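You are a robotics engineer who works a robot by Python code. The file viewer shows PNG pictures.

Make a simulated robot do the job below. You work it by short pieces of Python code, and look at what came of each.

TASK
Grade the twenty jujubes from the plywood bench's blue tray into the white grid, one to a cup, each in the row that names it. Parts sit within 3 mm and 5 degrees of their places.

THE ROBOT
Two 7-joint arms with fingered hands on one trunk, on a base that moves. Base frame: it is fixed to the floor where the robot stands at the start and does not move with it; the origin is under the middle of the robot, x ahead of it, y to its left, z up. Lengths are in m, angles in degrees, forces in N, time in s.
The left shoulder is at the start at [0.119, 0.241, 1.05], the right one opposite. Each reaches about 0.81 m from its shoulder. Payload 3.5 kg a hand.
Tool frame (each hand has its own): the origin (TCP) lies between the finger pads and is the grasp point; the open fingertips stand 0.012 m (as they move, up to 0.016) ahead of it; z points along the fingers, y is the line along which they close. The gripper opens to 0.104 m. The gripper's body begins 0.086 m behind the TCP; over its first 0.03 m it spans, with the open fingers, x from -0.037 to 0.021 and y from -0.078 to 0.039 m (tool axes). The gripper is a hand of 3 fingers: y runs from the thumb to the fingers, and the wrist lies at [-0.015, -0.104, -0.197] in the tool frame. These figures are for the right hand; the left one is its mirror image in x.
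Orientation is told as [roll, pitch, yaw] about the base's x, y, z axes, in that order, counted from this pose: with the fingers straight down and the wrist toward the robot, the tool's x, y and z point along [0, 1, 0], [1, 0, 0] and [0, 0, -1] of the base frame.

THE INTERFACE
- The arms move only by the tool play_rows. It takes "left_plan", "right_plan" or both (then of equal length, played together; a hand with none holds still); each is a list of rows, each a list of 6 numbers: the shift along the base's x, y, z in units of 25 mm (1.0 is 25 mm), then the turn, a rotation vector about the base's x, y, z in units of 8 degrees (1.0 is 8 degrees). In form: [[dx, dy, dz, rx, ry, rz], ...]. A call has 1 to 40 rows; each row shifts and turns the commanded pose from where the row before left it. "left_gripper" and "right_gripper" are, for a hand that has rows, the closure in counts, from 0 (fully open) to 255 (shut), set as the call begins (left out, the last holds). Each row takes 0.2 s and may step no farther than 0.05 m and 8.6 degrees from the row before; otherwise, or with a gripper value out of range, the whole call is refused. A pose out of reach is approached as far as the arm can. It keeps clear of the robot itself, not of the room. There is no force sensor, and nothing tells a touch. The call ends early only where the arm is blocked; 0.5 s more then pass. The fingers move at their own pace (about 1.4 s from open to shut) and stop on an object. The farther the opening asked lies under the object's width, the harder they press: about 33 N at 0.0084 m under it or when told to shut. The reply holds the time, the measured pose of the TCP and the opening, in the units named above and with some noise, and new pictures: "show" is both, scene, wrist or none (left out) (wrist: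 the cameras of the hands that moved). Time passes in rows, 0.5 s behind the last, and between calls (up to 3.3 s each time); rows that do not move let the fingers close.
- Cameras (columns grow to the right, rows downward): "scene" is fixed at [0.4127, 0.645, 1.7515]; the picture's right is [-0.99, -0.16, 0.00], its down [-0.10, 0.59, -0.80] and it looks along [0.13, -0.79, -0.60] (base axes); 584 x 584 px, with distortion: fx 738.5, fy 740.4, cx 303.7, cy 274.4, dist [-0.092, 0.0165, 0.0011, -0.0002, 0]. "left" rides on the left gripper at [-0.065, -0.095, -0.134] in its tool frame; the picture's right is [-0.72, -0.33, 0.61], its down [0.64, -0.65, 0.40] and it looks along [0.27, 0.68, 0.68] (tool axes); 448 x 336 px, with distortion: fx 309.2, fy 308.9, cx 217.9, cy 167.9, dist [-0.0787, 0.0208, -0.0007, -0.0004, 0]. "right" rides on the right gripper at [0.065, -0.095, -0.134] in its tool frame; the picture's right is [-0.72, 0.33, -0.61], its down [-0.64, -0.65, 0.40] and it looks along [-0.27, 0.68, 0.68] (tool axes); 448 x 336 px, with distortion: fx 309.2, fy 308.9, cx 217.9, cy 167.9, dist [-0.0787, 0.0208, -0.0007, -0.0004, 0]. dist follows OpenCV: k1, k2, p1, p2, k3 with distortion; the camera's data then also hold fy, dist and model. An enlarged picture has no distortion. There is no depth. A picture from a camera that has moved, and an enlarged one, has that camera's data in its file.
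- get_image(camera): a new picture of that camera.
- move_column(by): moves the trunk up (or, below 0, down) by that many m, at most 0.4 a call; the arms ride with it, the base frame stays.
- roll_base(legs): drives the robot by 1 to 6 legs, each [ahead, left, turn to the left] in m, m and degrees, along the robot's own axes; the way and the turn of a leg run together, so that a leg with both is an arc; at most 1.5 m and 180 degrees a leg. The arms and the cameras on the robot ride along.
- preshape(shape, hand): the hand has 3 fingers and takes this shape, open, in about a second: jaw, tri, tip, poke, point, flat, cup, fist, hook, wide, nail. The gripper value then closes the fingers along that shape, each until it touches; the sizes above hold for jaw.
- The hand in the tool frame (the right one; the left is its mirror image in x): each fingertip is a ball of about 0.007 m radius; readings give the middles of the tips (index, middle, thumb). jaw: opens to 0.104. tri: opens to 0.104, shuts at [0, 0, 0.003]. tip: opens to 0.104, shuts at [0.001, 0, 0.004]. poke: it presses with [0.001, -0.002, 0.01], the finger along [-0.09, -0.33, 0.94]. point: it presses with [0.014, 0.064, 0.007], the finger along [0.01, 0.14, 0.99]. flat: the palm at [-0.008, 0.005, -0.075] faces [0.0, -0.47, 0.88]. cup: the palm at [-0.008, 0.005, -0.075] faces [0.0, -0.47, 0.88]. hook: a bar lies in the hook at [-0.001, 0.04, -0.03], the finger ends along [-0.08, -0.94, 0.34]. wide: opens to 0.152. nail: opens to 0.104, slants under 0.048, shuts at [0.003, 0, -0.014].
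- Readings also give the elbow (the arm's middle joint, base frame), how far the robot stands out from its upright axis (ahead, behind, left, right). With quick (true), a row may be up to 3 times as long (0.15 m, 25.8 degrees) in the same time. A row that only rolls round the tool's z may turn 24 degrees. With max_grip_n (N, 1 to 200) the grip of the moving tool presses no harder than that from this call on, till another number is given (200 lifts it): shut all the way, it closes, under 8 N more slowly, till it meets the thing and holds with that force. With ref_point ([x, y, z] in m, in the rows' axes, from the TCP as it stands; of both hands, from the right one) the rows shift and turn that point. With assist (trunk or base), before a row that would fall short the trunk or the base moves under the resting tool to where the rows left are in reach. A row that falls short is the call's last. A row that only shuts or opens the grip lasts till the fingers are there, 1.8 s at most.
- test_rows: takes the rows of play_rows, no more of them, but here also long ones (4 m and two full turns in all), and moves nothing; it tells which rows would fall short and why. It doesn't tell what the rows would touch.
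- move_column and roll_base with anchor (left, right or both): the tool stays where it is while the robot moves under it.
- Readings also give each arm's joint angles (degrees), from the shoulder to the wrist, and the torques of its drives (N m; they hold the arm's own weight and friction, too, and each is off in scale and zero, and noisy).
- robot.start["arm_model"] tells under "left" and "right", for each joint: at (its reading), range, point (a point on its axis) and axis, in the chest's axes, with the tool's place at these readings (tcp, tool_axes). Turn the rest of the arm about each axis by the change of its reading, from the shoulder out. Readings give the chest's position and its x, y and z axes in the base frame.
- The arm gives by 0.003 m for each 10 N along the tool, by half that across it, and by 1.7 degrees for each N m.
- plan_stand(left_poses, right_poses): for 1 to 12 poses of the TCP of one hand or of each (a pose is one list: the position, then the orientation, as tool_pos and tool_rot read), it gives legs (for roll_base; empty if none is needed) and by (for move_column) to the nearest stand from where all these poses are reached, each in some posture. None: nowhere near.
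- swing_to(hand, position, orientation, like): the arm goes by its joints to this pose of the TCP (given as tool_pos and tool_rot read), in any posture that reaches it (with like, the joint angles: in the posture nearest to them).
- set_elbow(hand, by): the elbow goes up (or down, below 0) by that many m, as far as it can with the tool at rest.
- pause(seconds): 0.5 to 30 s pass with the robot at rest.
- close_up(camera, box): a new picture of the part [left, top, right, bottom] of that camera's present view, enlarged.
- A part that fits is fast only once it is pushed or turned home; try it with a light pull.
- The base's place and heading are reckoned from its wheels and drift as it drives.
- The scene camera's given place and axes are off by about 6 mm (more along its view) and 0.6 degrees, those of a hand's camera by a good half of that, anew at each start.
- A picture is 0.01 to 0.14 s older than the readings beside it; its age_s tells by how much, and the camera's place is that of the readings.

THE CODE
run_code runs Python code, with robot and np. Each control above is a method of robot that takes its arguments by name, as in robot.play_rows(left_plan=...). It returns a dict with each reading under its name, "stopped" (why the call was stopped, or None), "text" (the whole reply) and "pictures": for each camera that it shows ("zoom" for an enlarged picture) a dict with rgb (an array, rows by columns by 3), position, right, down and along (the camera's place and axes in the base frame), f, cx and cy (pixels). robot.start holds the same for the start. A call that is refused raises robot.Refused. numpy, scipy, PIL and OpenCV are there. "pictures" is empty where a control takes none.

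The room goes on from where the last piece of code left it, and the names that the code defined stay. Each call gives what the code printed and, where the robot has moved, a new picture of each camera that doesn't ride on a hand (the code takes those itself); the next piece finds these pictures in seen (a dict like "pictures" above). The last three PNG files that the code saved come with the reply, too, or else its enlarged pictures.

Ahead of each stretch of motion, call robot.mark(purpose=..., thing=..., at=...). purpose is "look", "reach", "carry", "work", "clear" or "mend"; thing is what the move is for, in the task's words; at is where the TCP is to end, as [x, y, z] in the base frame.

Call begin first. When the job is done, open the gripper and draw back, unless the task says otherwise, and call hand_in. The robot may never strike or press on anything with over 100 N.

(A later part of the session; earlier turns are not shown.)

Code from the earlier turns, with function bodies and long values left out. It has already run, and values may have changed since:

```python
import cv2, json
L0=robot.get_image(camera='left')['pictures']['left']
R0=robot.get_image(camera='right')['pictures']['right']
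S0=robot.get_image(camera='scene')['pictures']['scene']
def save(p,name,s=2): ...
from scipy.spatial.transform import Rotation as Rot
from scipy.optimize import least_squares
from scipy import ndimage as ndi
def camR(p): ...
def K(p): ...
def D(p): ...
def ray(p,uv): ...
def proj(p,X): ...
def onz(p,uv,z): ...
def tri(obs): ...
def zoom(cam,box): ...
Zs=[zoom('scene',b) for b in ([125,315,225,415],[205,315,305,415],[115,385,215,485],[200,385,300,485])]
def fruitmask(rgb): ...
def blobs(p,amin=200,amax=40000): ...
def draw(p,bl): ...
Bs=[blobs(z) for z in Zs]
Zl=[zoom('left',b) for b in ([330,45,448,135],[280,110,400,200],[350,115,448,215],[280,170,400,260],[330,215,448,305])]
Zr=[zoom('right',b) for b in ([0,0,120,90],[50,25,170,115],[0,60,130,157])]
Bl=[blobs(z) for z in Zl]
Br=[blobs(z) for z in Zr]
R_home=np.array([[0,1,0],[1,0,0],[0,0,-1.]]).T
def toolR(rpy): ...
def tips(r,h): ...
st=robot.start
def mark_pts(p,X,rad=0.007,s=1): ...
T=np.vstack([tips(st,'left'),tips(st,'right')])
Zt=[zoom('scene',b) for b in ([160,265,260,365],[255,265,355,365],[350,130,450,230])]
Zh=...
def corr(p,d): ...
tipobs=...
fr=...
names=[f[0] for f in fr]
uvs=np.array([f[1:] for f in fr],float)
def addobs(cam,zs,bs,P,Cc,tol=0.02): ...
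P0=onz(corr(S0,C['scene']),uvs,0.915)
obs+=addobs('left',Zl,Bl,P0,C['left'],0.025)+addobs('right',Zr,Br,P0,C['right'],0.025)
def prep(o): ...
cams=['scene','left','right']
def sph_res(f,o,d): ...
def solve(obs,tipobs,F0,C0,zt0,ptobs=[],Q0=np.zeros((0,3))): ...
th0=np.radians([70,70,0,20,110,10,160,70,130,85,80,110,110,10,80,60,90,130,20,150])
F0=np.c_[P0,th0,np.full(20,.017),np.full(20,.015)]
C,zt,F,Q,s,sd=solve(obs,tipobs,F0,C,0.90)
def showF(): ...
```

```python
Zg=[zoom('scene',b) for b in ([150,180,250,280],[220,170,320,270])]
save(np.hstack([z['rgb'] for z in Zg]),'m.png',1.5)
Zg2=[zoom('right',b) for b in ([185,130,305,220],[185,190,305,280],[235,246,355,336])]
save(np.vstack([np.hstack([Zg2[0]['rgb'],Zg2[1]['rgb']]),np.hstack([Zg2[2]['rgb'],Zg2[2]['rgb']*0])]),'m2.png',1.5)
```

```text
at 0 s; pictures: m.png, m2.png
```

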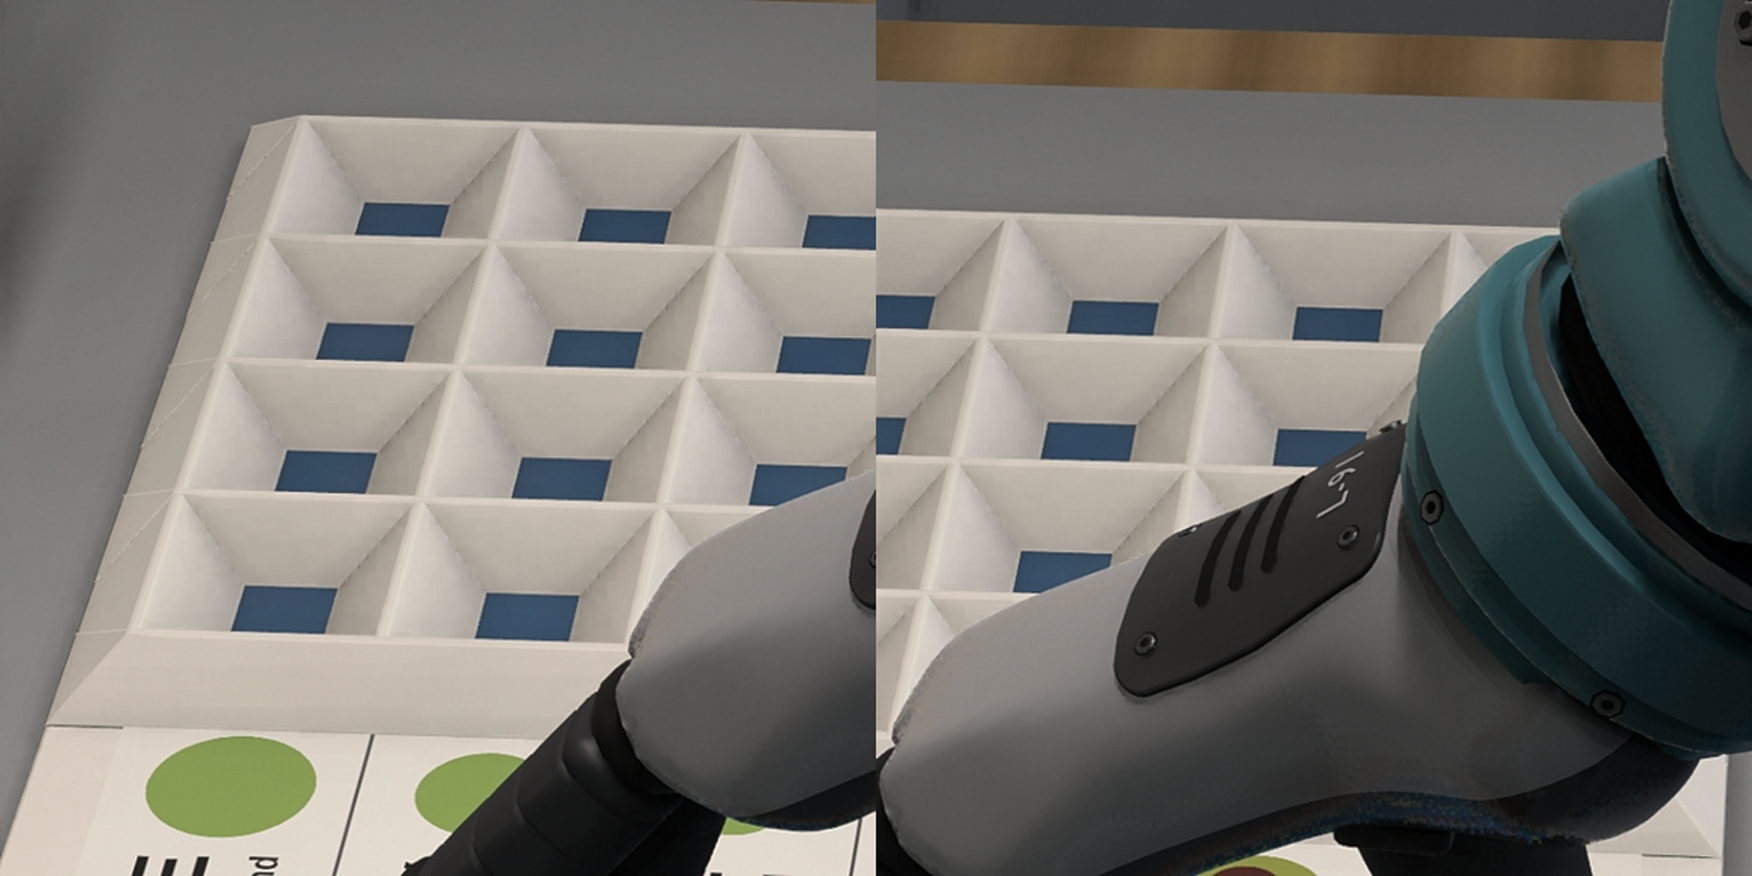

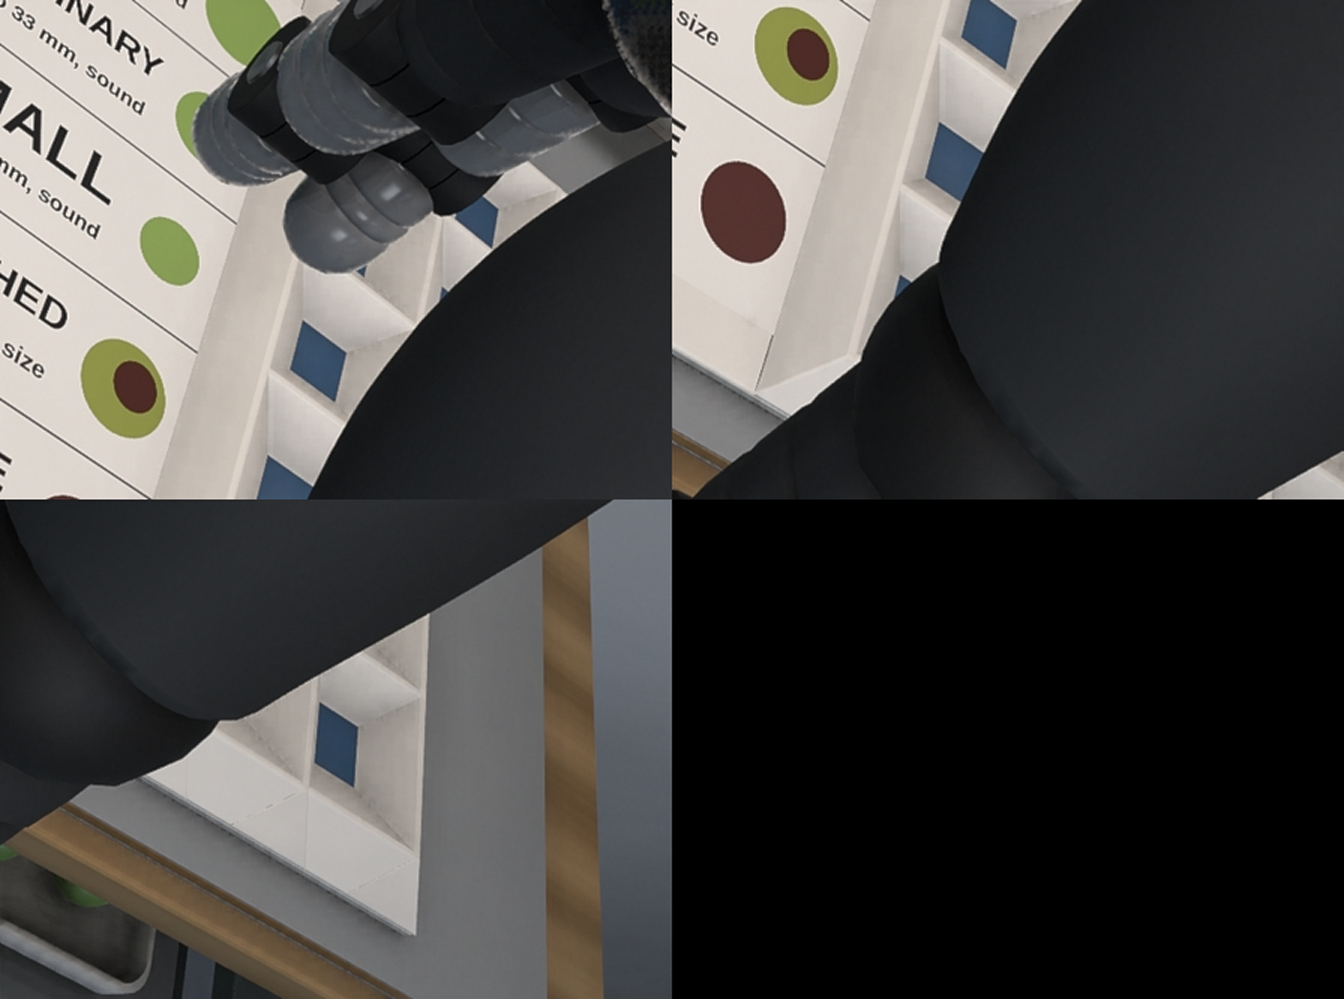

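```python
gv=[]
def addg(cam,z,off,lst,s=1.5):
    for i,j,u,v in lst: gv.append((cam,z,((u-off[0]+.5)/s-.5,(v-off[1]+.5)/s-.5),i,j,0,0,0))
addg('scene',Zg[0],(0,0),[(0,4,302,118),(1,4,524,126),(2,4,745,132),(0,3,265,236),(1,3,492,243),(2,3,719,249),(0,2,224,360),(1,2,457,367),(2,2,692,374),(0,1,180,492),(1,1,419,501),(2,1,661,508),(0,0,134,631),(1,0,384,639)])
addg('scene',Zg[1],(876,0),[(2,4,1006,216),(3,4,1231,223),(4,4,1455,230),(2,3,983,335),(3,3,1213,342),(2,2,955,460),(3,2,1190,467),(2,1,922,594)])
addg('right',Zg2[0],(0,0),[(3,0,270,372),(2,1,415,330)])
addg('right',Zg2[1],(672,0),[(3,0,940,42),(4,0,901,186),(5,0,858,357)])
addg('right',Zg2[2],(0,500),[(4,4,421,692),(5,4,416,860),(5,3,308,787)])
def addf(cam,z,off,lst,s=1.5):
    for i,j,si,sj,u,v in lst: gv.append((cam,z,((u-off[0]+.5)/s-.5,(v-off[1]+.5)/s-.5),i+.5,j+.5,si,sj,1))
addf('scene',Zg[0],(0,0),[(0,3,-1,1,365,202),(0,3,1,1,449,205),(1,3,-1,1,585,209),(1,3,1,1,671,212),(0,2,-1,1,325,323),(0,2,1,1,414,325),(1,2,-1,1,553,330),(1,2,1,1,643,333),(0,1,-1,1,287,450),(0,1,1,1,377,453),(1,1,-1,1,520,458),(1,1,1,1,611,461),(0,0,-1,1,243,586),(0,0,1,1,337,589),(1,0,-1,1,485,593),(1,0,1,1,579,596)])
addf('right',Zg2[2],(0,500),[(4,3,-1,-1,321,701),(4,3,-1,1,357,724)])
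addf('right',Zg2[0],(0,0),[(2,0,-1,-1,304,320),(2,0,-1,1,346,352)])
def gpt(g,i,j,si=0,sj=0,fl=0):
    x0,y0,yaw,px,py,ztop,zfl,h=g
    a=-((i-2.5)*px+si*h); b=-((j-2)*py+sj*h)
    c,s=np.cos(yaw),np.sin(yaw)
    return np.array([x0+c*a-s*b,y0+s*a+c*b,zfl if fl else ztop])
def gres(g): return np.concatenate([proj(corr(z,C[cam]),gpt(g,i,j,si,sj,fl))[0]-uv for cam,z,uv,i,j,si,sj,fl in gv])
sg=least_squares(gres,[0.68,-0.58,0,.056,.056,.92,.9,.011],loss='soft_l1',f_scale=2)
G=sg.x;print(G,np.degrees(G[2]));print(np.round(gres(G).reshape(-1,2),1).tolist())
for i in range(5): print([gpt(G,i+.5,j+.5)[:2] for j in range(4)])
Sc=corr(S0,C['scene'])
print('tray corners',onz(Sc,[[151,319],[312,325],[304,480],[107,470]],0.908))
print('bench',onz(Sc,[[146,171],[310,175],[323,559],[0,540],[12,505],[317,521]],0.89))
```

```text
[ 0.7268 -0.5949  0.1108  0.0559  0.0556  0.906   0.8924  0.0108] 6.347501538254081
[[0.4, 1.0], [-0.4, -0.2], [-0.2, -0.1], [-0.8, 0.5], [-0.9, 0.2], [-0.6, 0.4], [-0.9, 0.6], [-0.6, 0.4], [-1.3, 0.3], [-0.7, 0.2], [0.3, -1.0], [-0.4, -1.0], [-0.9, 0.6], [-2.4, 0.2], [1.7, 0.3], [0.3, -0.2], [-0.2, -0.8], [-0.8, -0.0], [-1.3, -0.4], [-0.9, 0.2], [-0.4, 0.1], [1.2, -0.5], [-1.2, -0.7], [3.0, -0.2], [-0.2, -2.1], [-0.5, 0.1], [-2.3, -0.2], [1.6, 2.0], [0.7, -3.0], [-1.0, 0.1], [-0.6, 0.9], [0.2, 0.5], [0.5, 0.3], [0.1, -0.1], [1.2, 0.2], [0.3, 0.6], [1.1, -0.1], [-0.4, -0.4], [0.2, 0.3], [0.3, 0.0], [1.1, -0.5], [0.7, -0.7], [1.6, -0.6], [0.9, -0.8], [1.2, -0.5], [0.6, -0.6], [-1.8, -0.3], [1.2, 1.9], [-0.6, 1.2], [1.9, 2.4]]
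[array([ 0.8287, -0.4996]), array([ 0.8349, -0.5548]), array([ 0.841 , -0.6101]), array([ 0.8472, -0.6654])]
[array([ 0.7732, -0.5057]), array([ 0.7793, -0.561 ]), array([ 0.7855, -0.6163]), array([ 0.7916, -0.6716])]
[array([ 0.7176, -0.5119]), array([ 0.7237, -0.5672]), array([ 0.7299, -0.6225]), array([ 0.736 , -0.6778])]
[array([ 0.662 , -0.5181]), array([ 0.6681, -0.5734]), array([ 0.6743, -0.6287]), array([ 0.6804, -0.684 ])]
[array([ 0.6064, -0.5243]), array([ 0.6126, -0.5796]), array([ 0.6187, -0.6349]), array([ 0.6249, -0.6902])]
tray corners [[ 0.8164 -0.2705  0.908 ]
 [ 0.5381 -0.3     0.908 ]
 [ 0.5024  0.0219  0.908 ]
 [ 0.7768  0.0506  0.908 ]]
bench [[ 1.0052 -0.7998  0.89  ]
 [ 0.6212 -0.8423  0.89  ]
 [ 0.4614  0.1271  0.89  ]
 [ 0.8848  0.172   0.89  ]
 [ 0.8935  0.1177  0.89  ]
 [ 0.4769  0.072   0.89  ]]
at 0 s; pictures: none, as the robot has not moved
```

```python
poses=[[0.733,-0.002,0.918,0,0,20],[0.5465,-0.016,0.915,0,0,20],[0.759,-0.168,0.918,0,0,10],[0.58,-0.234,0.915,0,0,0],
[0.847,-0.665,0.915,0,0,0],[0.847,-0.665,0.98,0,0,0],[0.829,-0.5,0.915,0,0,0],[0.606,-0.524,0.915,0,0,0],[0.625,-0.69,0.915,0,0,0],[0.733,-0.002,0.98,0,0,20]]
r=robot.plan_stand(right_poses=poses);print(r['text'])
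Rc=corr(R0,C['right']);Lc=corr(L0,C['left'])
# shelf front edge: plane from scene, plane from right camera
def plane(p,a,b):
    d=ray(p,[a,b]);n=np.cross(d[0],d[1]);return n/np.linalg.norm(n),p['position']
n2,o2=plane(Rc,(345,0),(437,115))
for uv in [(110,207),(173,75),(20,206),(106,74)]:
    d=ray(Sc,uv)[0];t=(o2-Sc['position'])@n2/(d@n2);print(uv,Sc['position']+t*d)
for z in (1.2,1.25,1.3): print(z,onz(Sc,[(110,207),(173,75),(20,206),(106,74)],z))
zz=zoom('scene',[284,284,584,584]);zz=zoom('scene',[0,40,300,340]);zz=zoom('right',[0,150,260,336])
```

```text
legs: [[0.225, -0.225, 0.0], [0.0, 0.0, 15.0]]
by: 0.2
(110, 207) [ 0.8111 -0.1776  1.1941]
(173, 75) [ 0.8621 -0.6471  1.1972]
(20, 206) [ 0.9636 -0.1964  1.1697]
(106, 74) [ 1.0192 -0.6912  1.1727]
1.2 [[ 0.8068 -0.1688  1.2   ]
 [ 0.8598 -0.6405  1.2   ]
 [ 0.9345 -0.1519  1.2   ]
 [ 0.9901 -0.6272  1.2   ]]
1.25 [[ 0.7705 -0.0937  1.25  ]
 [ 0.8186 -0.522   1.25  ]
 [ 0.8865 -0.0783  1.25  ]
 [ 0.937  -0.5099  1.25  ]]
1.3 [[ 0.7342 -0.0186  1.3   ]
 [ 0.7774 -0.4036  1.3   ]
 [ 0.8384 -0.0047  1.3   ]
 [ 0.8838 -0.3927  1.3   ]]
at 0 s; pictures: scene, 035_zoom.png, 036_zoom.png, 037_zoom.png
```

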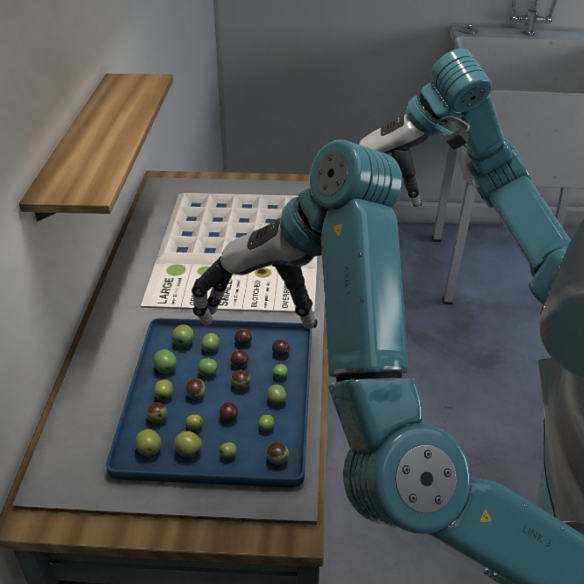

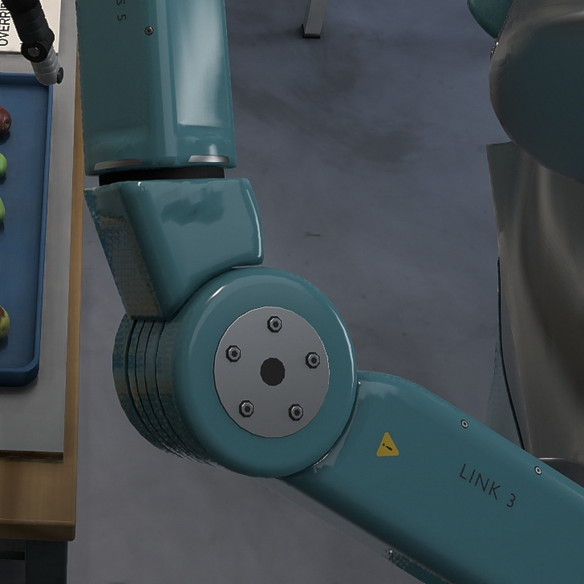

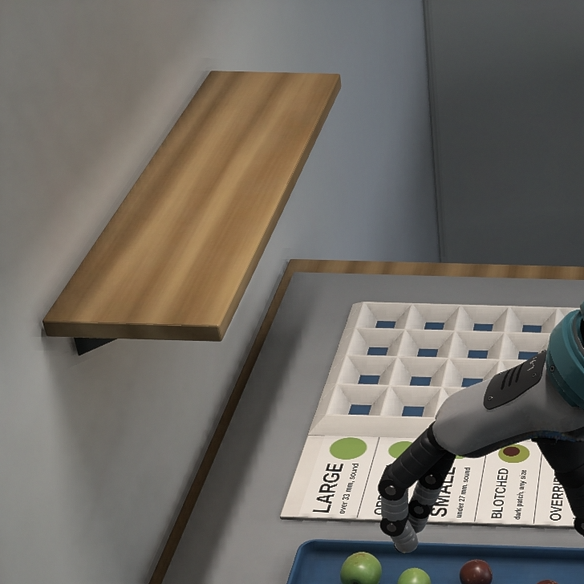

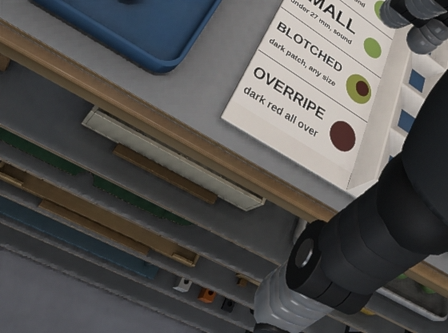

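```python
AM=robot.start['arm_model']
def fk(h,q,chest_p,chest_R):
    m=AM[h];Rt=np.eye(3);t=np.zeros(3);pts=[];axs=[]
    for a,p,ax,qq in zip(m['at'],m['point'],m['axis'],q):
        p=np.array(p);ax=np.array(ax);ax=ax/np.linalg.norm(ax)
        pts.append(Rt@p+t);axs.append(Rt@ax)
        Rj=Rot.from_rotvec(ax*np.radians(qq-a)).as_matrix()
        t=t+Rt@(p-Rj@p);Rt=Rt@Rj
    tcp=Rt@np.array(m['tcp'])+t;Rtool=Rt@np.array(m['tool_axes']).T
    return chest_p+chest_R@tcp,chest_R@Rtool,chest_p+np.array(pts)@chest_R.T,np.array(axs)@chest_R.T
cp=np.array(st['chest position']);cR=np.array(st['chest axes']).T
p,Rm,pts,axs=fk('right',st['right_joint angles'],cp,cR);print(p,Rm,pts,np.linalg.norm(pts[3]-pts[1]),np.linalg.norm(pts[5]-pts[3]))
def ik(h,pos,Rt,cp,cR,q0,w=1e-3):
    rg=np.array(AM[h]['range']);mid=rg.mean(1);half=(rg[:,1]-rg[:,0])/2
    def res(q):
        p,Rm,_,_=fk(h,q,cp,cR)
        return np.r_[(p-pos)*10,Rot.from_matrix(Rm@Rt.T).as_rotvec()*2,0.02*((q-mid)/half)**3,w*np.radians(q-q0)]
    s=least_squares(res,np.clip(q0,rg[:,0]+.1,rg[:,1]-.1),bounds=(rg[:,0],rg[:,1]),max_nfev=60)
    p,Rm,pts,_=fk(h,s.x,cp,cR)
    return s.x,np.linalg.norm(p-pos),pts
def stand(bx,by,byaw,dz,pitch=None,dx=0):
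    Rz=Rot.from_euler('z',byaw,degrees=True).as_matrix()
    c=cR if pitch is None else Rot.from_euler('y',pitch,degrees=True).as_matrix()
    return np.array([bx,by,0])+Rz@(cp+[dx,0,dz]),Rz@c
for S in [(0.2,-0.2,6,0),(0.2,-0.2,6,0.2),(0.2,-0.15,0,0.15)]:
    c_p,c_R=stand(*S);print(S)
    q=np.array([50,30,-20,70,60,-60,20.])
    for ps in poses:
        q_,e,pts=ik('right',np.array(ps[:3]),toolR(ps[3:]),c_p,c_R,q)
        print(ps,np.round(q_),round(e,4),pts[3])
```

```text
[ 0.4429 -0.3535  1.1396] [[-0.0022  1.     -0.    ]
 [ 1.      0.0022 -0.0015]
 [-0.0015 -0.     -1.    ]] [[ 0.1193 -0.1732  1.0507]
 [ 0.1193 -0.2402  1.0507]
 [ 0.1525 -0.3236  1.0626]
 [ 0.2424 -0.5095  1.1149]
 [ 0.2827 -0.4794  1.1939]
 [ 0.3385 -0.3685  1.3368]
 [ 0.3715 -0.3685  1.2929]] 0.30297618551192634 0.27987557191756574
(0.2, -0.2, 6, 0)
[0.733, -0.002, 0.918, 0, 0, 20] [118.  -7. -91.  80.  66. -80.  76.] 0.0 [ 0.6254 -0.3314  1.1097]
[0.5465, -0.016, 0.915, 0, 0, 20] [133. -13. -92. 110.  77. -86. 112.] 0.0 [ 0.589  -0.3018  1.1777]
[0.759, -0.168, 0.918, 0, 0, 10] [120.  21. -94. 107.  66. -83.  84.] 0.0 [ 0.6339 -0.4797  1.1198]
[0.58, -0.234, 0.915, 0, 0, 0] [138.  21. -97. 144.  83. -92. 128.] 0.0025 [ 0.6013 -0.4808  1.2008]
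[0.847, -0.665, 0.915, 0, 0, 0] [ 72.  70. -30.  82.  68. -78.   8.] 0.0 [ 0.4845 -0.6907  1.0041]
[0.847, -0.665, 0.98, 0, 0, 0] [ 90.  69. -41.  77.  70. -85.   7.] 0.0 [ 0.5005 -0.6853  1.0367]
[0.829, -0.5, 0.915, 0, 0, 0] [ 83.  64. -48. 106.  61. -84.  40.] 0.0001 [ 0.517  -0.6712  1.0076]
[0.606, -0.524, 0.915, 0, 0, 0] [-13.  71.  58. 144.  80. -95.  42.] 0.014 [ 0.3511 -0.7202  0.977 ]
[0.625, -0.69, 0.915, 0, 0, 0] [-27.  60.  76. 121.  80. -89.   6.] 0.0 [ 0.291 -0.708  0.952]
[0.733, -0.002, 0.98, 0, 0, 20] [126.  -8. -89.  76.  74. -81.  72.] 0.0 [ 0.613  -0.3292  1.1501]
(0.2, -0.2, 6, 0.2)
[0.733, -0.002, 0.918, 0, 0, 20] [ 82.  -8. -88.  75.  31. -76.  73.] 0.0 [ 0.6053 -0.3291  1.1327]
[0.5465, -0.016, 0.915, 0, 0, 20] [  56.  -11.  -85.  104.    3. -107.   76.] 0.0001 [ 0.5218 -0.324   1.028 ]
[0.759, -0.168, 0.918, 0, 0, 10] [ 80.  20. -85. 102.  29. -82.  78.] 0.0001 [ 0.6137 -0.4771  1.1229]
[0.58, -0.234, 0.915, 0, 0, 0] [  3.  -4. -41. 138. -36. -99.  28.] 0.0 [ 0.2952 -0.3929  0.9536]
[0.847, -0.665, 0.915, 0, 0, 0] [ 39.  56. -13.  76.  56. -58.   1.] 0.0 [ 0.4633 -0.6623  1.1029]
[0.847, -0.665, 0.98, 0, 0, 0] [ 45.  62. -15.  81.  60. -64.   5.] 0.0 [ 0.4657 -0.6788  1.1357]
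[0.829, -0.5, 0.915, 0, 0, 0] [ 47.  56. -37. 101.  39. -64.  39.] 0.0 [ 0.4817 -0.6542  1.1062]
[0.606, -0.524, 0.915, 0, 0, 0] [-23.  40.  24. 143.  31. -72.  26.] 0.0 [ 0.2458 -0.6398  1.0592]
[0.625, -0.69, 0.915, 0, 0, 0] [-19.  38.  47. 116.  58. -69.  -9.] 0.0 [ 0.2542 -0.64    1.0554]
[0.733, -0.002, 0.98, 0, 0, 20] [ 94.  -7. -91.  79.  42. -79.  77.] 0.0 [ 0.6249 -0.3311  1.19  ]
(0.2, -0.15, 0, 0.15)
[0.733, -0.002, 0.918, 0, 0, 20] [ 91.  -6. -90.  83.  40. -77.  73.] 0.0 [ 0.6064 -0.3296  1.125 ]
[0.5465, -0.016, 0.915, 0, 0, 20] [  97.  -12. -103.  115.   42.  -96.  109.] 0.0 [ 0.6037 -0.2991  1.1497]
[0.759, -0.168, 0.918, 0, 0, 10] [ 92.  22. -90. 105.  40. -79.  78.] 0.0 [ 0.6018 -0.4746  1.1309]
[0.58, -0.234, 0.915, 0, 0, 0] [ 104.   23. -112.  144.   40. -100.  124.] 0.004 [ 0.6064 -0.4845  1.1782]
[0.847, -0.665, 0.915, 0, 0, 0] [ 59.  52. -22.  65.  59. -64.  -8.] 0.0 [ 0.4709 -0.6219  1.0777]
[0.847, -0.665, 0.98, 0, 0, 0] [ 70.  58. -32.  68.  65. -68.  -4.] 0.0 [ 0.4722 -0.6382  1.1175]
[0.829, -0.5, 0.915, 0, 0, 0] [ 56.  51. -35.  95.  45. -70.  27.] 0.0 [ 0.4678 -0.6139  1.0604]
[0.606, -0.524, 0.915, 0, 0, 0] [-19.  56.  29. 140.  46. -71.  30.] 0.0 [ 0.2495 -0.6483  1.0583]
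[0.625, -0.69, 0.915, 0, 0, 0] [-15.  54.  44. 109.  67. -69.  -7.] 0.0 [ 0.2537 -0.6457  1.0518]
[0.733, -0.002, 0.98, 0, 0, 20] [103.  -6. -91.  85.  52. -78.  75.] 0.0 [ 0.616  -0.3307  1.1853]
at 0 s; pictures: none, as the robot has not moved
```

```python
robot.mark(purpose='reach',thing='jujubes in the blue tray',at=[0.44,-0.354,1.32])
r=robot.move_column(by=0.18);print(r['text'])
```

```text
time_s: 2.7
left_tool_pos: [0.5597, 0.0162, 1.3687]
left_tool_rot: [0.0, -0.3, -0.1]
left_grip_width: 0.1035
left_shape: jaw
left_fingertips: [[-0.0055, 0.058, 0.0024], [0.0101, 0.0585, 0.0037], [-0.0008, -0.0582, 0.002]]
left_joint angles: [118.7, -9.0, -39.5, 44.2, 38.8, -111.1, 36.0]
left_joint torques: [14.01, 1.83, 2.89, 1.67, -0.22, 0.26, 0.01]
left_elbow: [0.3201, 0.1763, 1.3684]
right_tool_pos: [0.4443, -0.3543, 1.3177]
right_tool_rot: [0.0, 0.3, 0.0]
right_grip_width: 0.1037
right_shape: jaw
right_fingertips: [[0.0053, 0.0583, 0.003], [-0.011, 0.059, 0.0038], [-0.0005, -0.0583, 0.002]]
right_joint angles: [107.6, 58.3, -44.3, 99.4, 80.0, -115.2, 33.6]
right_joint torques: [9.38, -2.5, 4.76, -0.7, -0.36, 0.57, 0.03]
right_elbow: [0.2256, -0.4851, 1.2862]
trunk travel left (down, up): [-0.33, 0.424]
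robot x, y, heading: [-0.0014, -0.0002, 0.1]
stands out: [0.636, 0.24, 0.301, 0.562]
chest position: [0.038, -0.0006, 1.2355]
chest axes: [[0.9944, 0.0, -0.1056], [0.0, 1.0, 0.0001], [0.1056, -0.0001, 0.9944]]
at 3 s; pictures: scene
```

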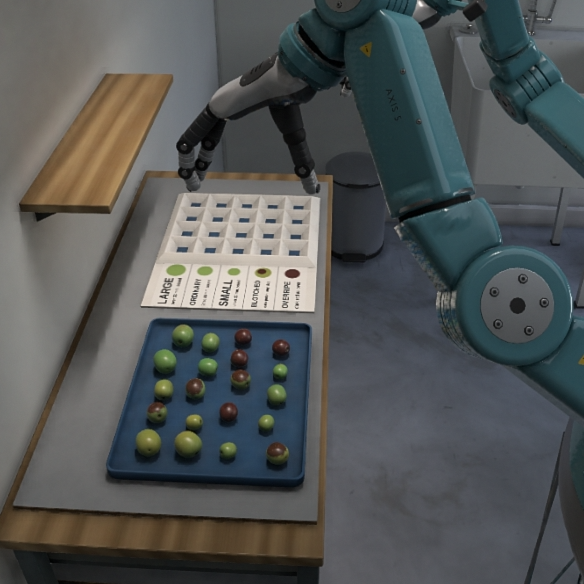

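```python
r1=r
L1=robot.get_image(camera='left')['pictures']['left'];R1=robot.get_image(camera='right')['pictures']['right']
save(np.hstack([L1['rgb'],R1['rgb']]),'m.png',2)
Zg3=zoom('scene',[150,170,330,330])
Zt1=[zoom('scene',b) for b in ([140,125,240,225],[260,125,360,225])]
T1=np.vstack([tips(r1,'left'),tips(r1,'right')])
save(np.hstack([mark_pts(corr(z,C['scene']),T1) for z in Zt1]),'m2.png',1.5)
a=cv2.resize(Zg3['rgb'],None,fx=2.5,fy=2.5,interpolation=cv2.INTER_CUBIC)
for i in range(6):
    for j in range(5):
        u=(proj(corr(Zg3,C['scene']),gpt(G,i,j))[0]+.5)*2.5-.5
        cv2.circle(a,(int(u[0]),int(u[1])),2,(255,0,0),-1)
save(a,'m3.png',1)
```

```text
at 3 s; pictures: m.png, m2.png, m3.png
```

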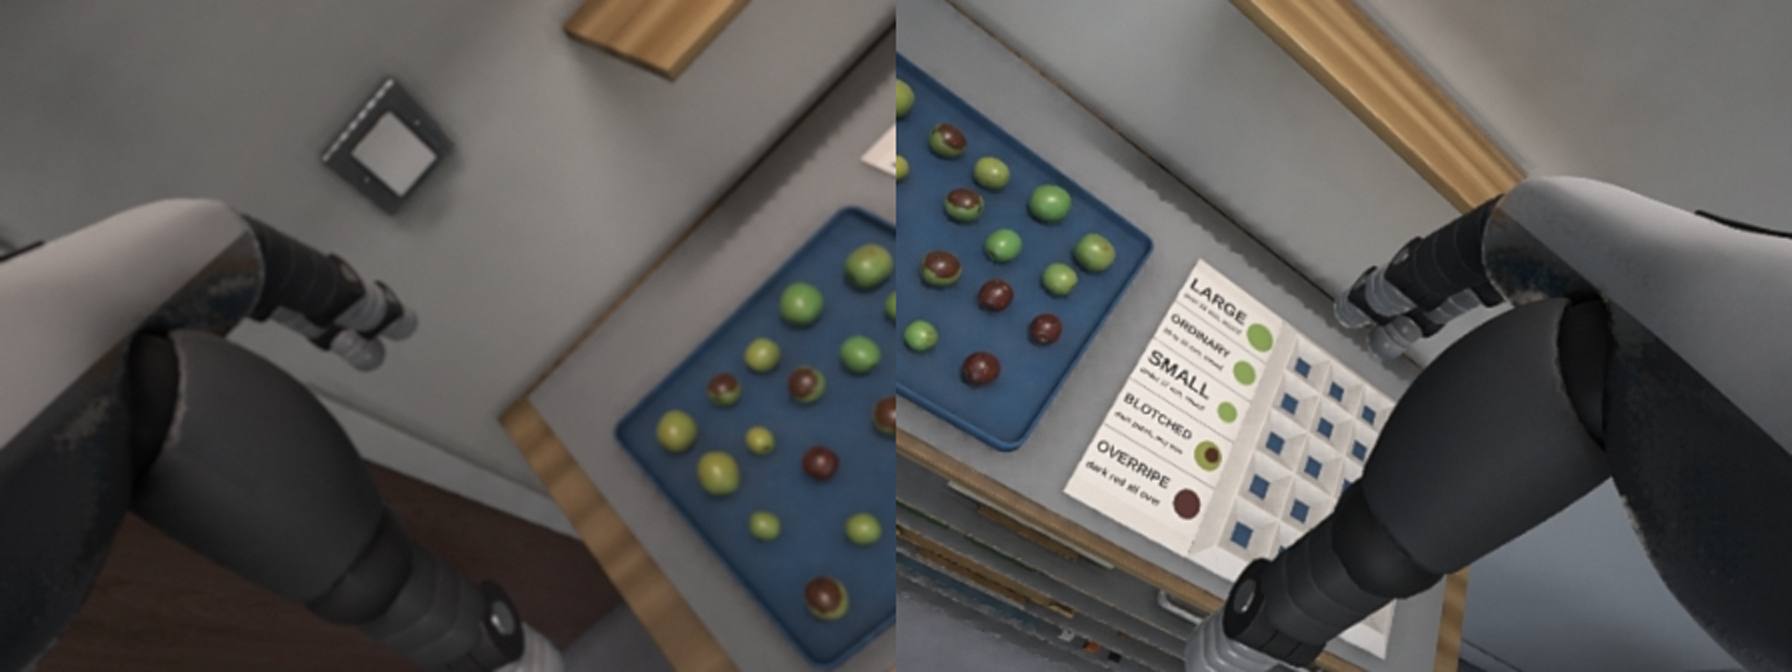

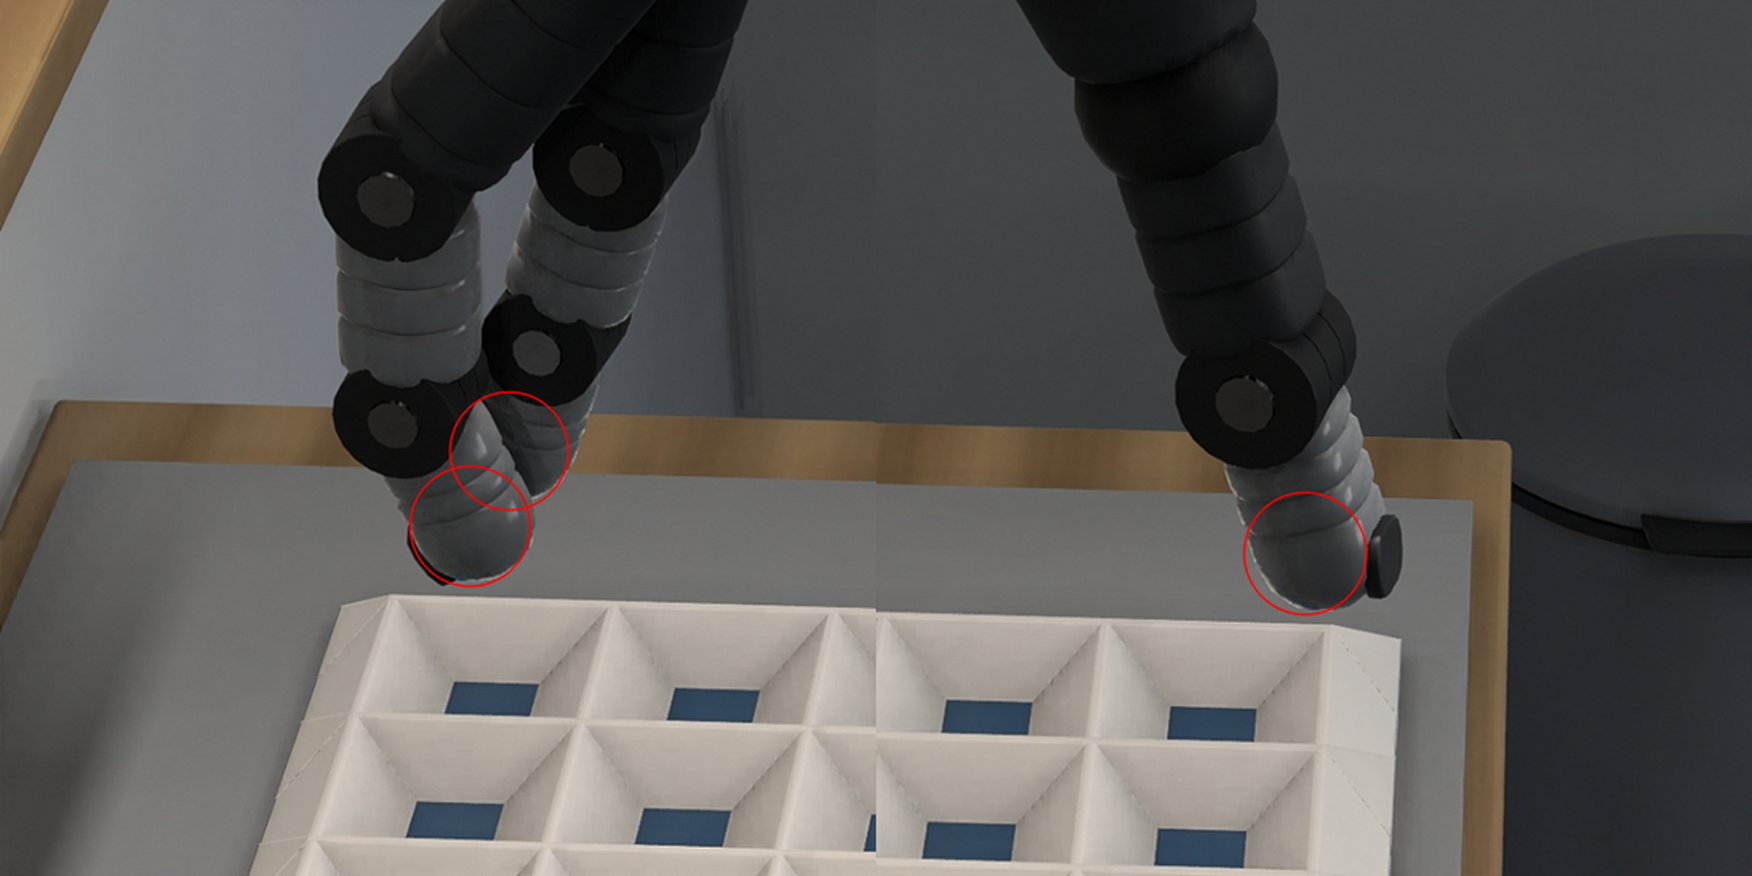

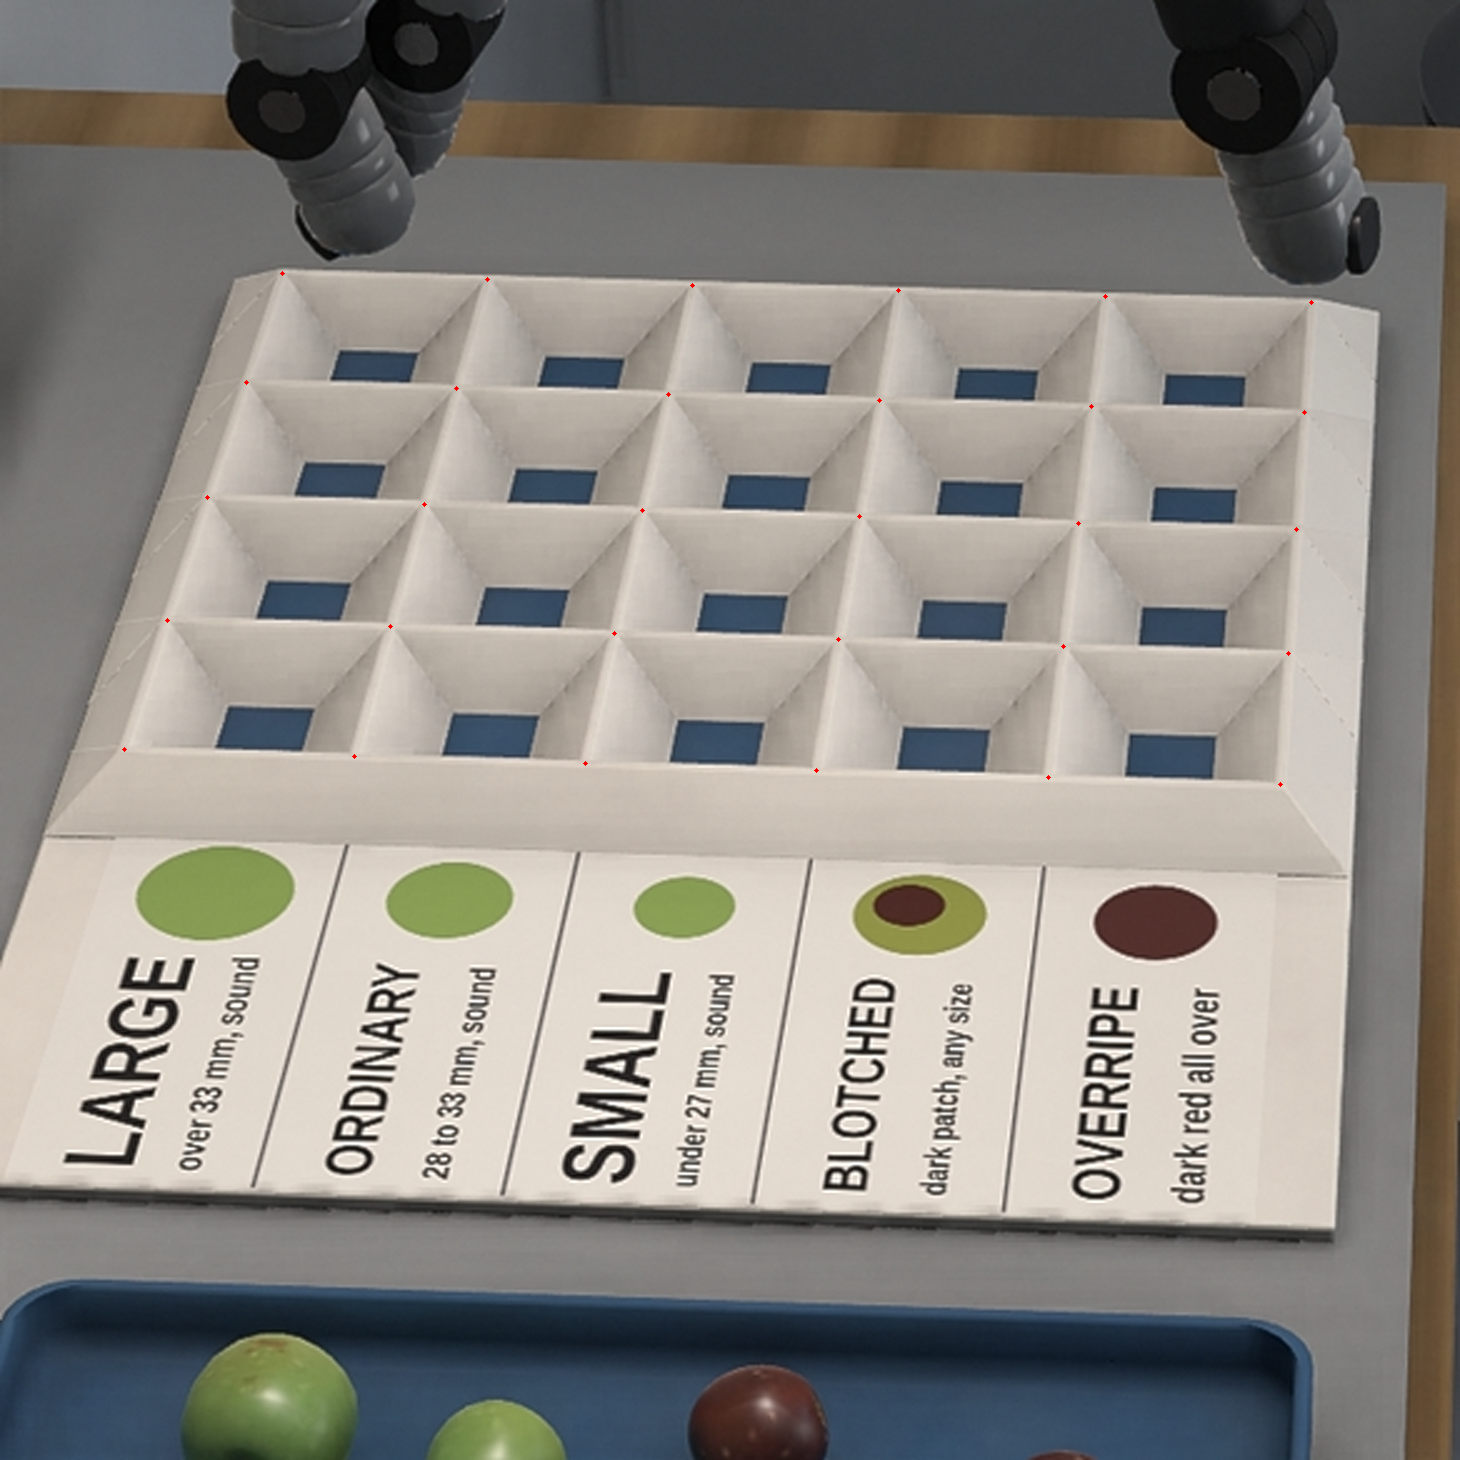

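```python
Zl1=[zoom('left',b) for b in ([340,110,448,200],[315,165,435,255],[345,225,448,320])]
Zr1=[zoom('right',b) for b in ([0,50,120,140],[0,110,120,200])]
Zrg1=zoom('right',[130,160,290,290])
Bl1=[blobs(z) for z in Zl1];Br1=[blobs(z) for z in Zr1]
obs+=addobs('left',Zl1,Bl1,F[:,:3],C['left'],0.01)+addobs('right',Zr1,Br1,F[:,:3],C['right'],0.01)
def bluesq(z,amin=30):
    a=cv2.GaussianBlur(z['rgb'].astype(np.float32),(0,0),0.7)
    m=(a[...,2]-a[...,0]>22)&(a[...,2]>1.35*a[...,0])
    lab,n=ndi.label(ndi.binary_opening(m));out=[]
    H,W=m.shape
    for i in range(1,n+1):
        mm=lab==i
        if mm.sum()<amin: continue
        ys,xs=np.nonzero(mm)
        if xs.min()<2 or ys.min()<2 or xs.max()>W-3 or ys.max()>H-3: continue
        out.append((np.array([xs.mean(),ys.mean()]),mm.sum()))
    return out
def sq_obs(cam,z,Cc,G,tolA=0.15):
    q=corr(z,Cc);out=[]
    for c,A in bluesq(z):
        best=None
        for i in range(5):
            for j in range(4):
                u=proj(q,[gpt(G,i+.5,j+.5,a,b,1) for a,b in ((-1,-1),(-1,1),(1,1),(1,-1))])
                d=np.linalg.norm(u.mean(0)-c);Ap=cv2.contourArea(u.astype(np.float32))
                if best is None or d<best[0]: best=(d,i,j,Ap,u.mean(0))
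        d,i,j,Ap,u=best
        if d<0.6*np.sqrt(Ap):
            print(i,j,np.round(c-u,1),'area ratio %.2f'%(A/Ap))
            if abs(A/Ap-1)<tolA: out.append((cam,z,c,i+.5,j+.5,0,0,1))
    return out
def drawgrid(cam,z,s=2.5,Cc=None):
    q=corr(z,C[cam] if Cc is None else Cc)
    a=cv2.resize(z['rgb'],None,fx=s,fy=s,interpolation=cv2.INTER_CUBIC)
    pts=[gpt(G,i,j) for i in range(6) for j in range(5)]+[gpt(G,i+.5,j+.5,a_,b_,1) for i in range(5) for j in range(4) for a_ in (-1,1) for b_ in (-1,1)]
    for k,u in enumerate((proj(q,pts)+.5)*s-.5):
        if abs(u).max()<5000: cv2.circle(a,(int(round(u[0])),int(round(u[1]))),2,(255,0,0) if k<30 else (255,255,0),-1)
    return a
new=sq_obs('right',Zrg1,C['right'],G)
save(drawgrid('right',Zrg1,3),'m.png',1)
```

```text
0 0 [-1.6 -3.6] area ratio 0.75
0 1 [-1.3 -3.3] area ratio 0.74
1 0 [-1.6 -3.6] area ratio 0.78
0 2 [-1.1 -3.1] area ratio 0.71
1 1 [-1.3 -3.1] area ratio 0.76
2 0 [-1.5 -3.4] area ratio 0.79
1 2 [-1.1 -2.9] area ratio 0.76
2 1 [-1.2 -3.2] area ratio 0.78
3 0 [-1.4 -3.5] area ratio 0.78
2 2 [-4.6 -9.7] area ratio 0.18
3 1 [-1.3 -3.3] area ratio 0.77
4 0 [-1.6 -3.4] area ratio 0.82
at 3 s; pictures: m.png
```

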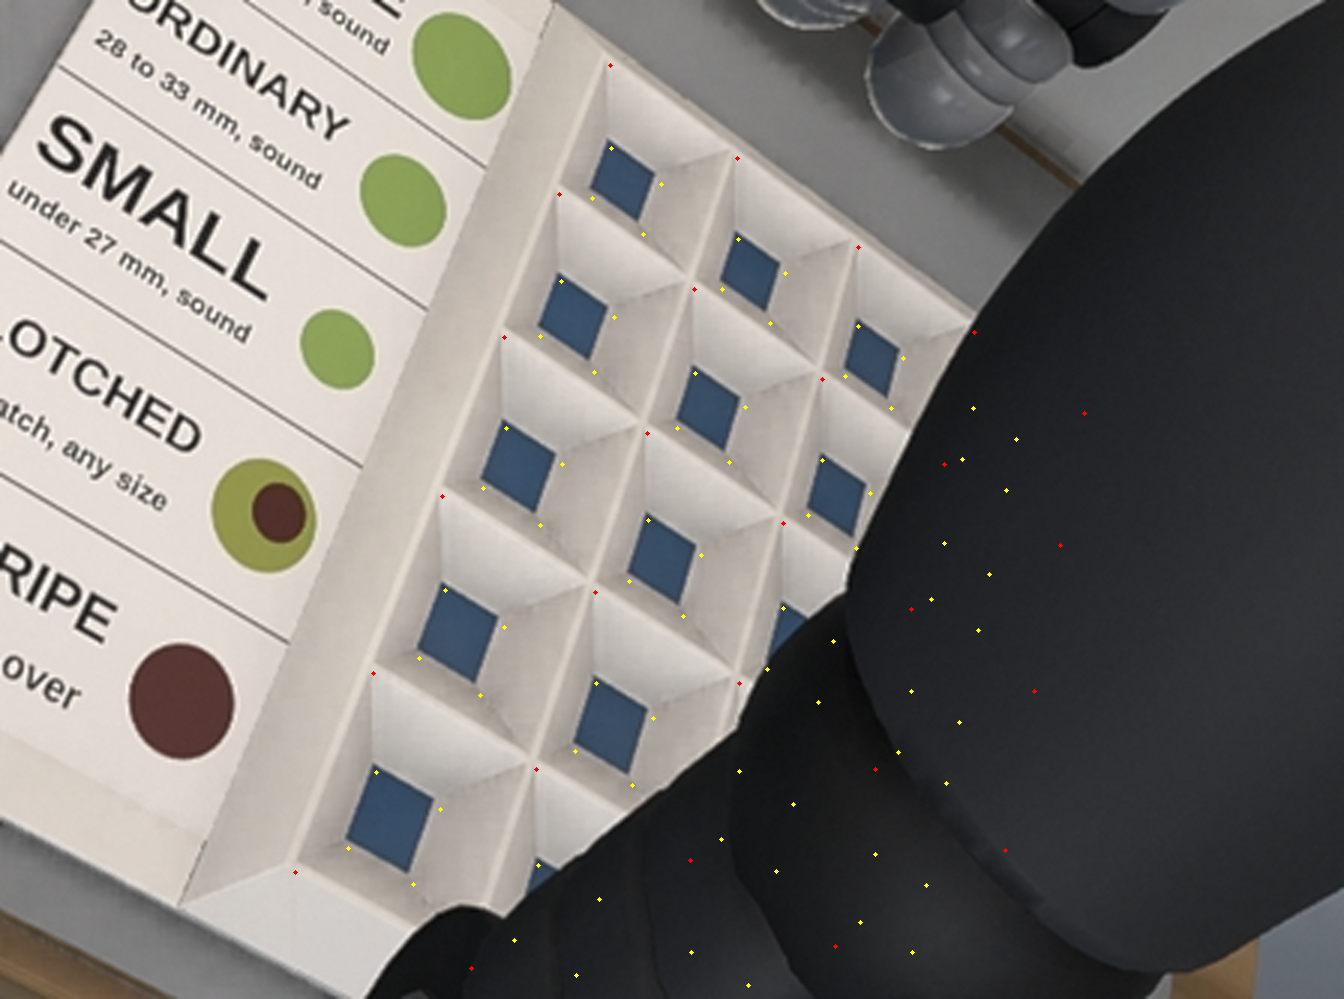

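```python
gv+=sq_obs('right',Zrg1,C['right'],G,0.3)
cp=np.array(r1['chest position']);cR=np.array(r1['chest axes']).T
def margin(q):
    rg=np.array(AM['right']['range']);return np.minimum(q-rg[:,0],rg[:,1]-q).min()
tests=[[0.733,-0.002,0.918,0,0,y] for y in (0,35)]+[[0.5465,-0.016,0.915,0,0,y] for y in (0,60)]+[[0.58,-0.234,0.915,0,0,y] for y in (-20,20,60)]+[[0.847,-0.665,0.915,0,0,y] for y in (-39,6)]+[[0.829,-0.5,0.915,0,0,-39],[0.606,-0.524,0.915,0,0,-39],[0.606,-0.524,0.915,0,0,6],[0.625,-0.69,0.915,0,0,-39],[0.58,-0.38,0.98,0,0,0]]
for S in [(0.16,-0.2,15,0),(0.15,-0.22,10,0)]:
    c_p,c_R=stand(*S);print(S,c_p+c_R@[0.02,-0.2405,0])
    q=np.array([50,30,-40,90,40,-70,40.])
    for ps in tests:
        q_,e,pts=ik('right',np.array(ps[:3]),toolR(ps[3:]),c_p,c_R,q)
        print(ps,np.round(q_),round(e,4),round(margin(q_)),pts[3])
print(onz(corr(S0,C['scene']),[[540,500],[335,570],[520,583],[400,400]],0.0))
```

```text
0 0 [-1.6 -3.6] area ratio 0.75
0 1 [-1.3 -3.3] area ratio 0.74
1 0 [-1.6 -3.6] area ratio 0.78
0 2 [-1.1 -3.1] area ratio 0.71
1 1 [-1.3 -3.1] area ratio 0.76
2 0 [-1.5 -3.4] area ratio 0.79
1 2 [-1.1 -2.9] area ratio 0.76
2 1 [-1.2 -3.2] area ratio 0.78
3 0 [-1.4 -3.5] area ratio 0.78
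2 2 [-4.6 -9.7] area ratio 0.18
3 1 [-1.3 -3.3] area ratio 0.77
4 0 [-1.6 -3.4] area ratio 0.82
(0.16, -0.2, 15, 0) [ 0.2783 -0.4179  1.2334]
[0.733, -0.002, 0.918, 0, 0, 0] [ 79.  -8. -86.  53.  36. -77.  82.] 0.0 15 [ 0.5334 -0.2782  1.1484]
[0.733, -0.002, 0.918, 0, 0, 35] [ 76.   3. -79.  63.  42. -61.  45.] 0.0 26 [ 0.551  -0.3332  1.1322]
[0.5465, -0.016, 0.915, 0, 0, 0] [  86.   -6. -104.   94.   47.  -96.  120.] 0.0 17 [ 0.5438 -0.2841  1.1752]
[0.5465, -0.016, 0.915, 0, 0, 60] [ 69.  14. -85. 105.  38. -69.  48.] 0.0 37 [ 0.5489 -0.3905  1.0999]
[0.58, -0.234, 0.915, 0, 0, -20] [  92.   27. -113.  127.   48. -101.  140.] 0.0 14 [ 0.5773 -0.457   1.2038]
[0.58, -0.234, 0.915, 0, 0, 20] [ 66.  47. -86. 135.  25. -86.  83.] 0.0 9 [ 0.5197 -0.5618  1.12  ]
[0.58, -0.234, 0.915, 0, 0, 60] [ 49.  55. -63. 129.  47. -61.  25.] 0.0 15 [ 0.4767 -0.6042  1.1002]
[0.847, -0.665, 0.915, 0, 0, -39] [ 51.  58. -37.  61.  36. -65.  53.] 0.0 50 [ 0.4769 -0.62    1.1261]
[0.847, -0.665, 0.915, 0, 0, 6] [ 47.  55. -15.  48.  62. -58. -20.] 0.0 46 [ 0.475  -0.6159  1.1155]
[0.829, -0.5, 0.915, 0, 0, -39] [ 55.  51. -50.  82.  29. -83.  77.] 0.0 32 [ 0.4977 -0.589   1.1134]
[0.606, -0.524, 0.915, 0, 0, -39] [ 27.  87. -50. 136.  31. -85. 112.] 0.0 8 [ 0.3857 -0.6998  1.2054]
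[0.606, -0.524, 0.915, 0, 0, 6] [-24.  43.  30. 132.  41. -74.  20.] 0.0 12 [ 0.2523 -0.6491  1.0393]
[0.625, -0.69, 0.915, 0, 0, -39] [-22.  45.  39. 116.  28. -81.  46.] 0.0 28 [ 0.263  -0.6556  1.0461]
[0.58, -0.38, 0.98, 0, 0, 0] [ 43.  70. -46. 144.  42. -93.  78.] 0.0163 0 [ 0.4369 -0.6609  1.1462]
(0.15, -0.22, 10, 0) [ 0.2489 -0.4474  1.2334]
[0.733, -0.002, 0.918, 0, 0, 0] [ 81. -23. -90.  30.  42. -66.  74.] 0.0056 0 [ 0.4771 -0.2606  1.1641]
[0.733, -0.002, 0.918, 0, 0, 35] [ 79. -13. -82.  40.  49. -53.  35.] 0.0 10 [ 0.5043 -0.3068  1.151 ]
[0.5465, -0.016, 0.915, 0, 0, 0] [ 80. -14. -98.  82.  40. -96. 108.] 0.0 9 [ 0.5014 -0.3019  1.1504]
[0.5465, -0.016, 0.915, 0, 0, 60] [ 70.   4. -85.  94.  41. -65.  42.] 0.0 27 [ 0.5175 -0.3936  1.1041]
[0.58, -0.234, 0.915, 0, 0, -20] [  93.   19. -111.  118.   49.  -98.  135.] 0.0 17 [ 0.55   -0.4659  1.2054]
[0.58, -0.234, 0.915, 0, 0, 20] [ 71.  37. -89. 126.  29. -84.  81.] 0.0 18 [ 0.5061 -0.5629  1.1227]
[0.58, -0.234, 0.915, 0, 0, 60] [ 56.  44. -68. 121.  49. -63.  22.] 0.0 23 [ 0.4672 -0.6012  1.0903]
[0.847, -0.665, 0.915, 0, 0, -39] [ 60.  45. -39.  52.  29. -66.  49.] 0.0 49 [ 0.4765 -0.6112  1.1187]
[0.847, -0.665, 0.915, 0, 0, 6] [ 60.  46. -26.  39.  59. -56. -20.] 0.0 37 [ 0.4748 -0.6174  1.1246]
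[0.829, -0.5, 0.915, 0, 0, -39] [ 67.  41. -63.  72.  31. -80.  78.] 0.0 35 [ 0.4961 -0.5855  1.1256]
[0.606, -0.524, 0.915, 0, 0, -39] [ 58.  74. -75. 131.  32. -91. 109.] 0.0 13 [ 0.3858 -0.7107  1.1723]
[0.606, -0.524, 0.915, 0, 0, 6] [ -8.  89. -13. 129.  36. -49.  65.] 0.0 15 [ 0.3246 -0.74    1.213 ]
[0.625, -0.69, 0.915, 0, 0, -39] [-20.  64.  20. 114.  32. -76.  66.] 0.0 30 [ 0.2688 -0.7245  1.1124]
[0.58, -0.38, 0.98, 0, 0, 0] [ 81.  63. -89. 143.  39. -88.  91.] 0.0 1 [ 0.4469 -0.673   1.1925]
[[-0.0699 -0.6896  0.    ]
 [ 0.4785 -0.3901  0.    ]
 [ 0.0038 -0.4217  0.    ]
 [ 0.3445 -1.015   0.    ]]
at 3 s; pictures: none, as the robot has not moved
```

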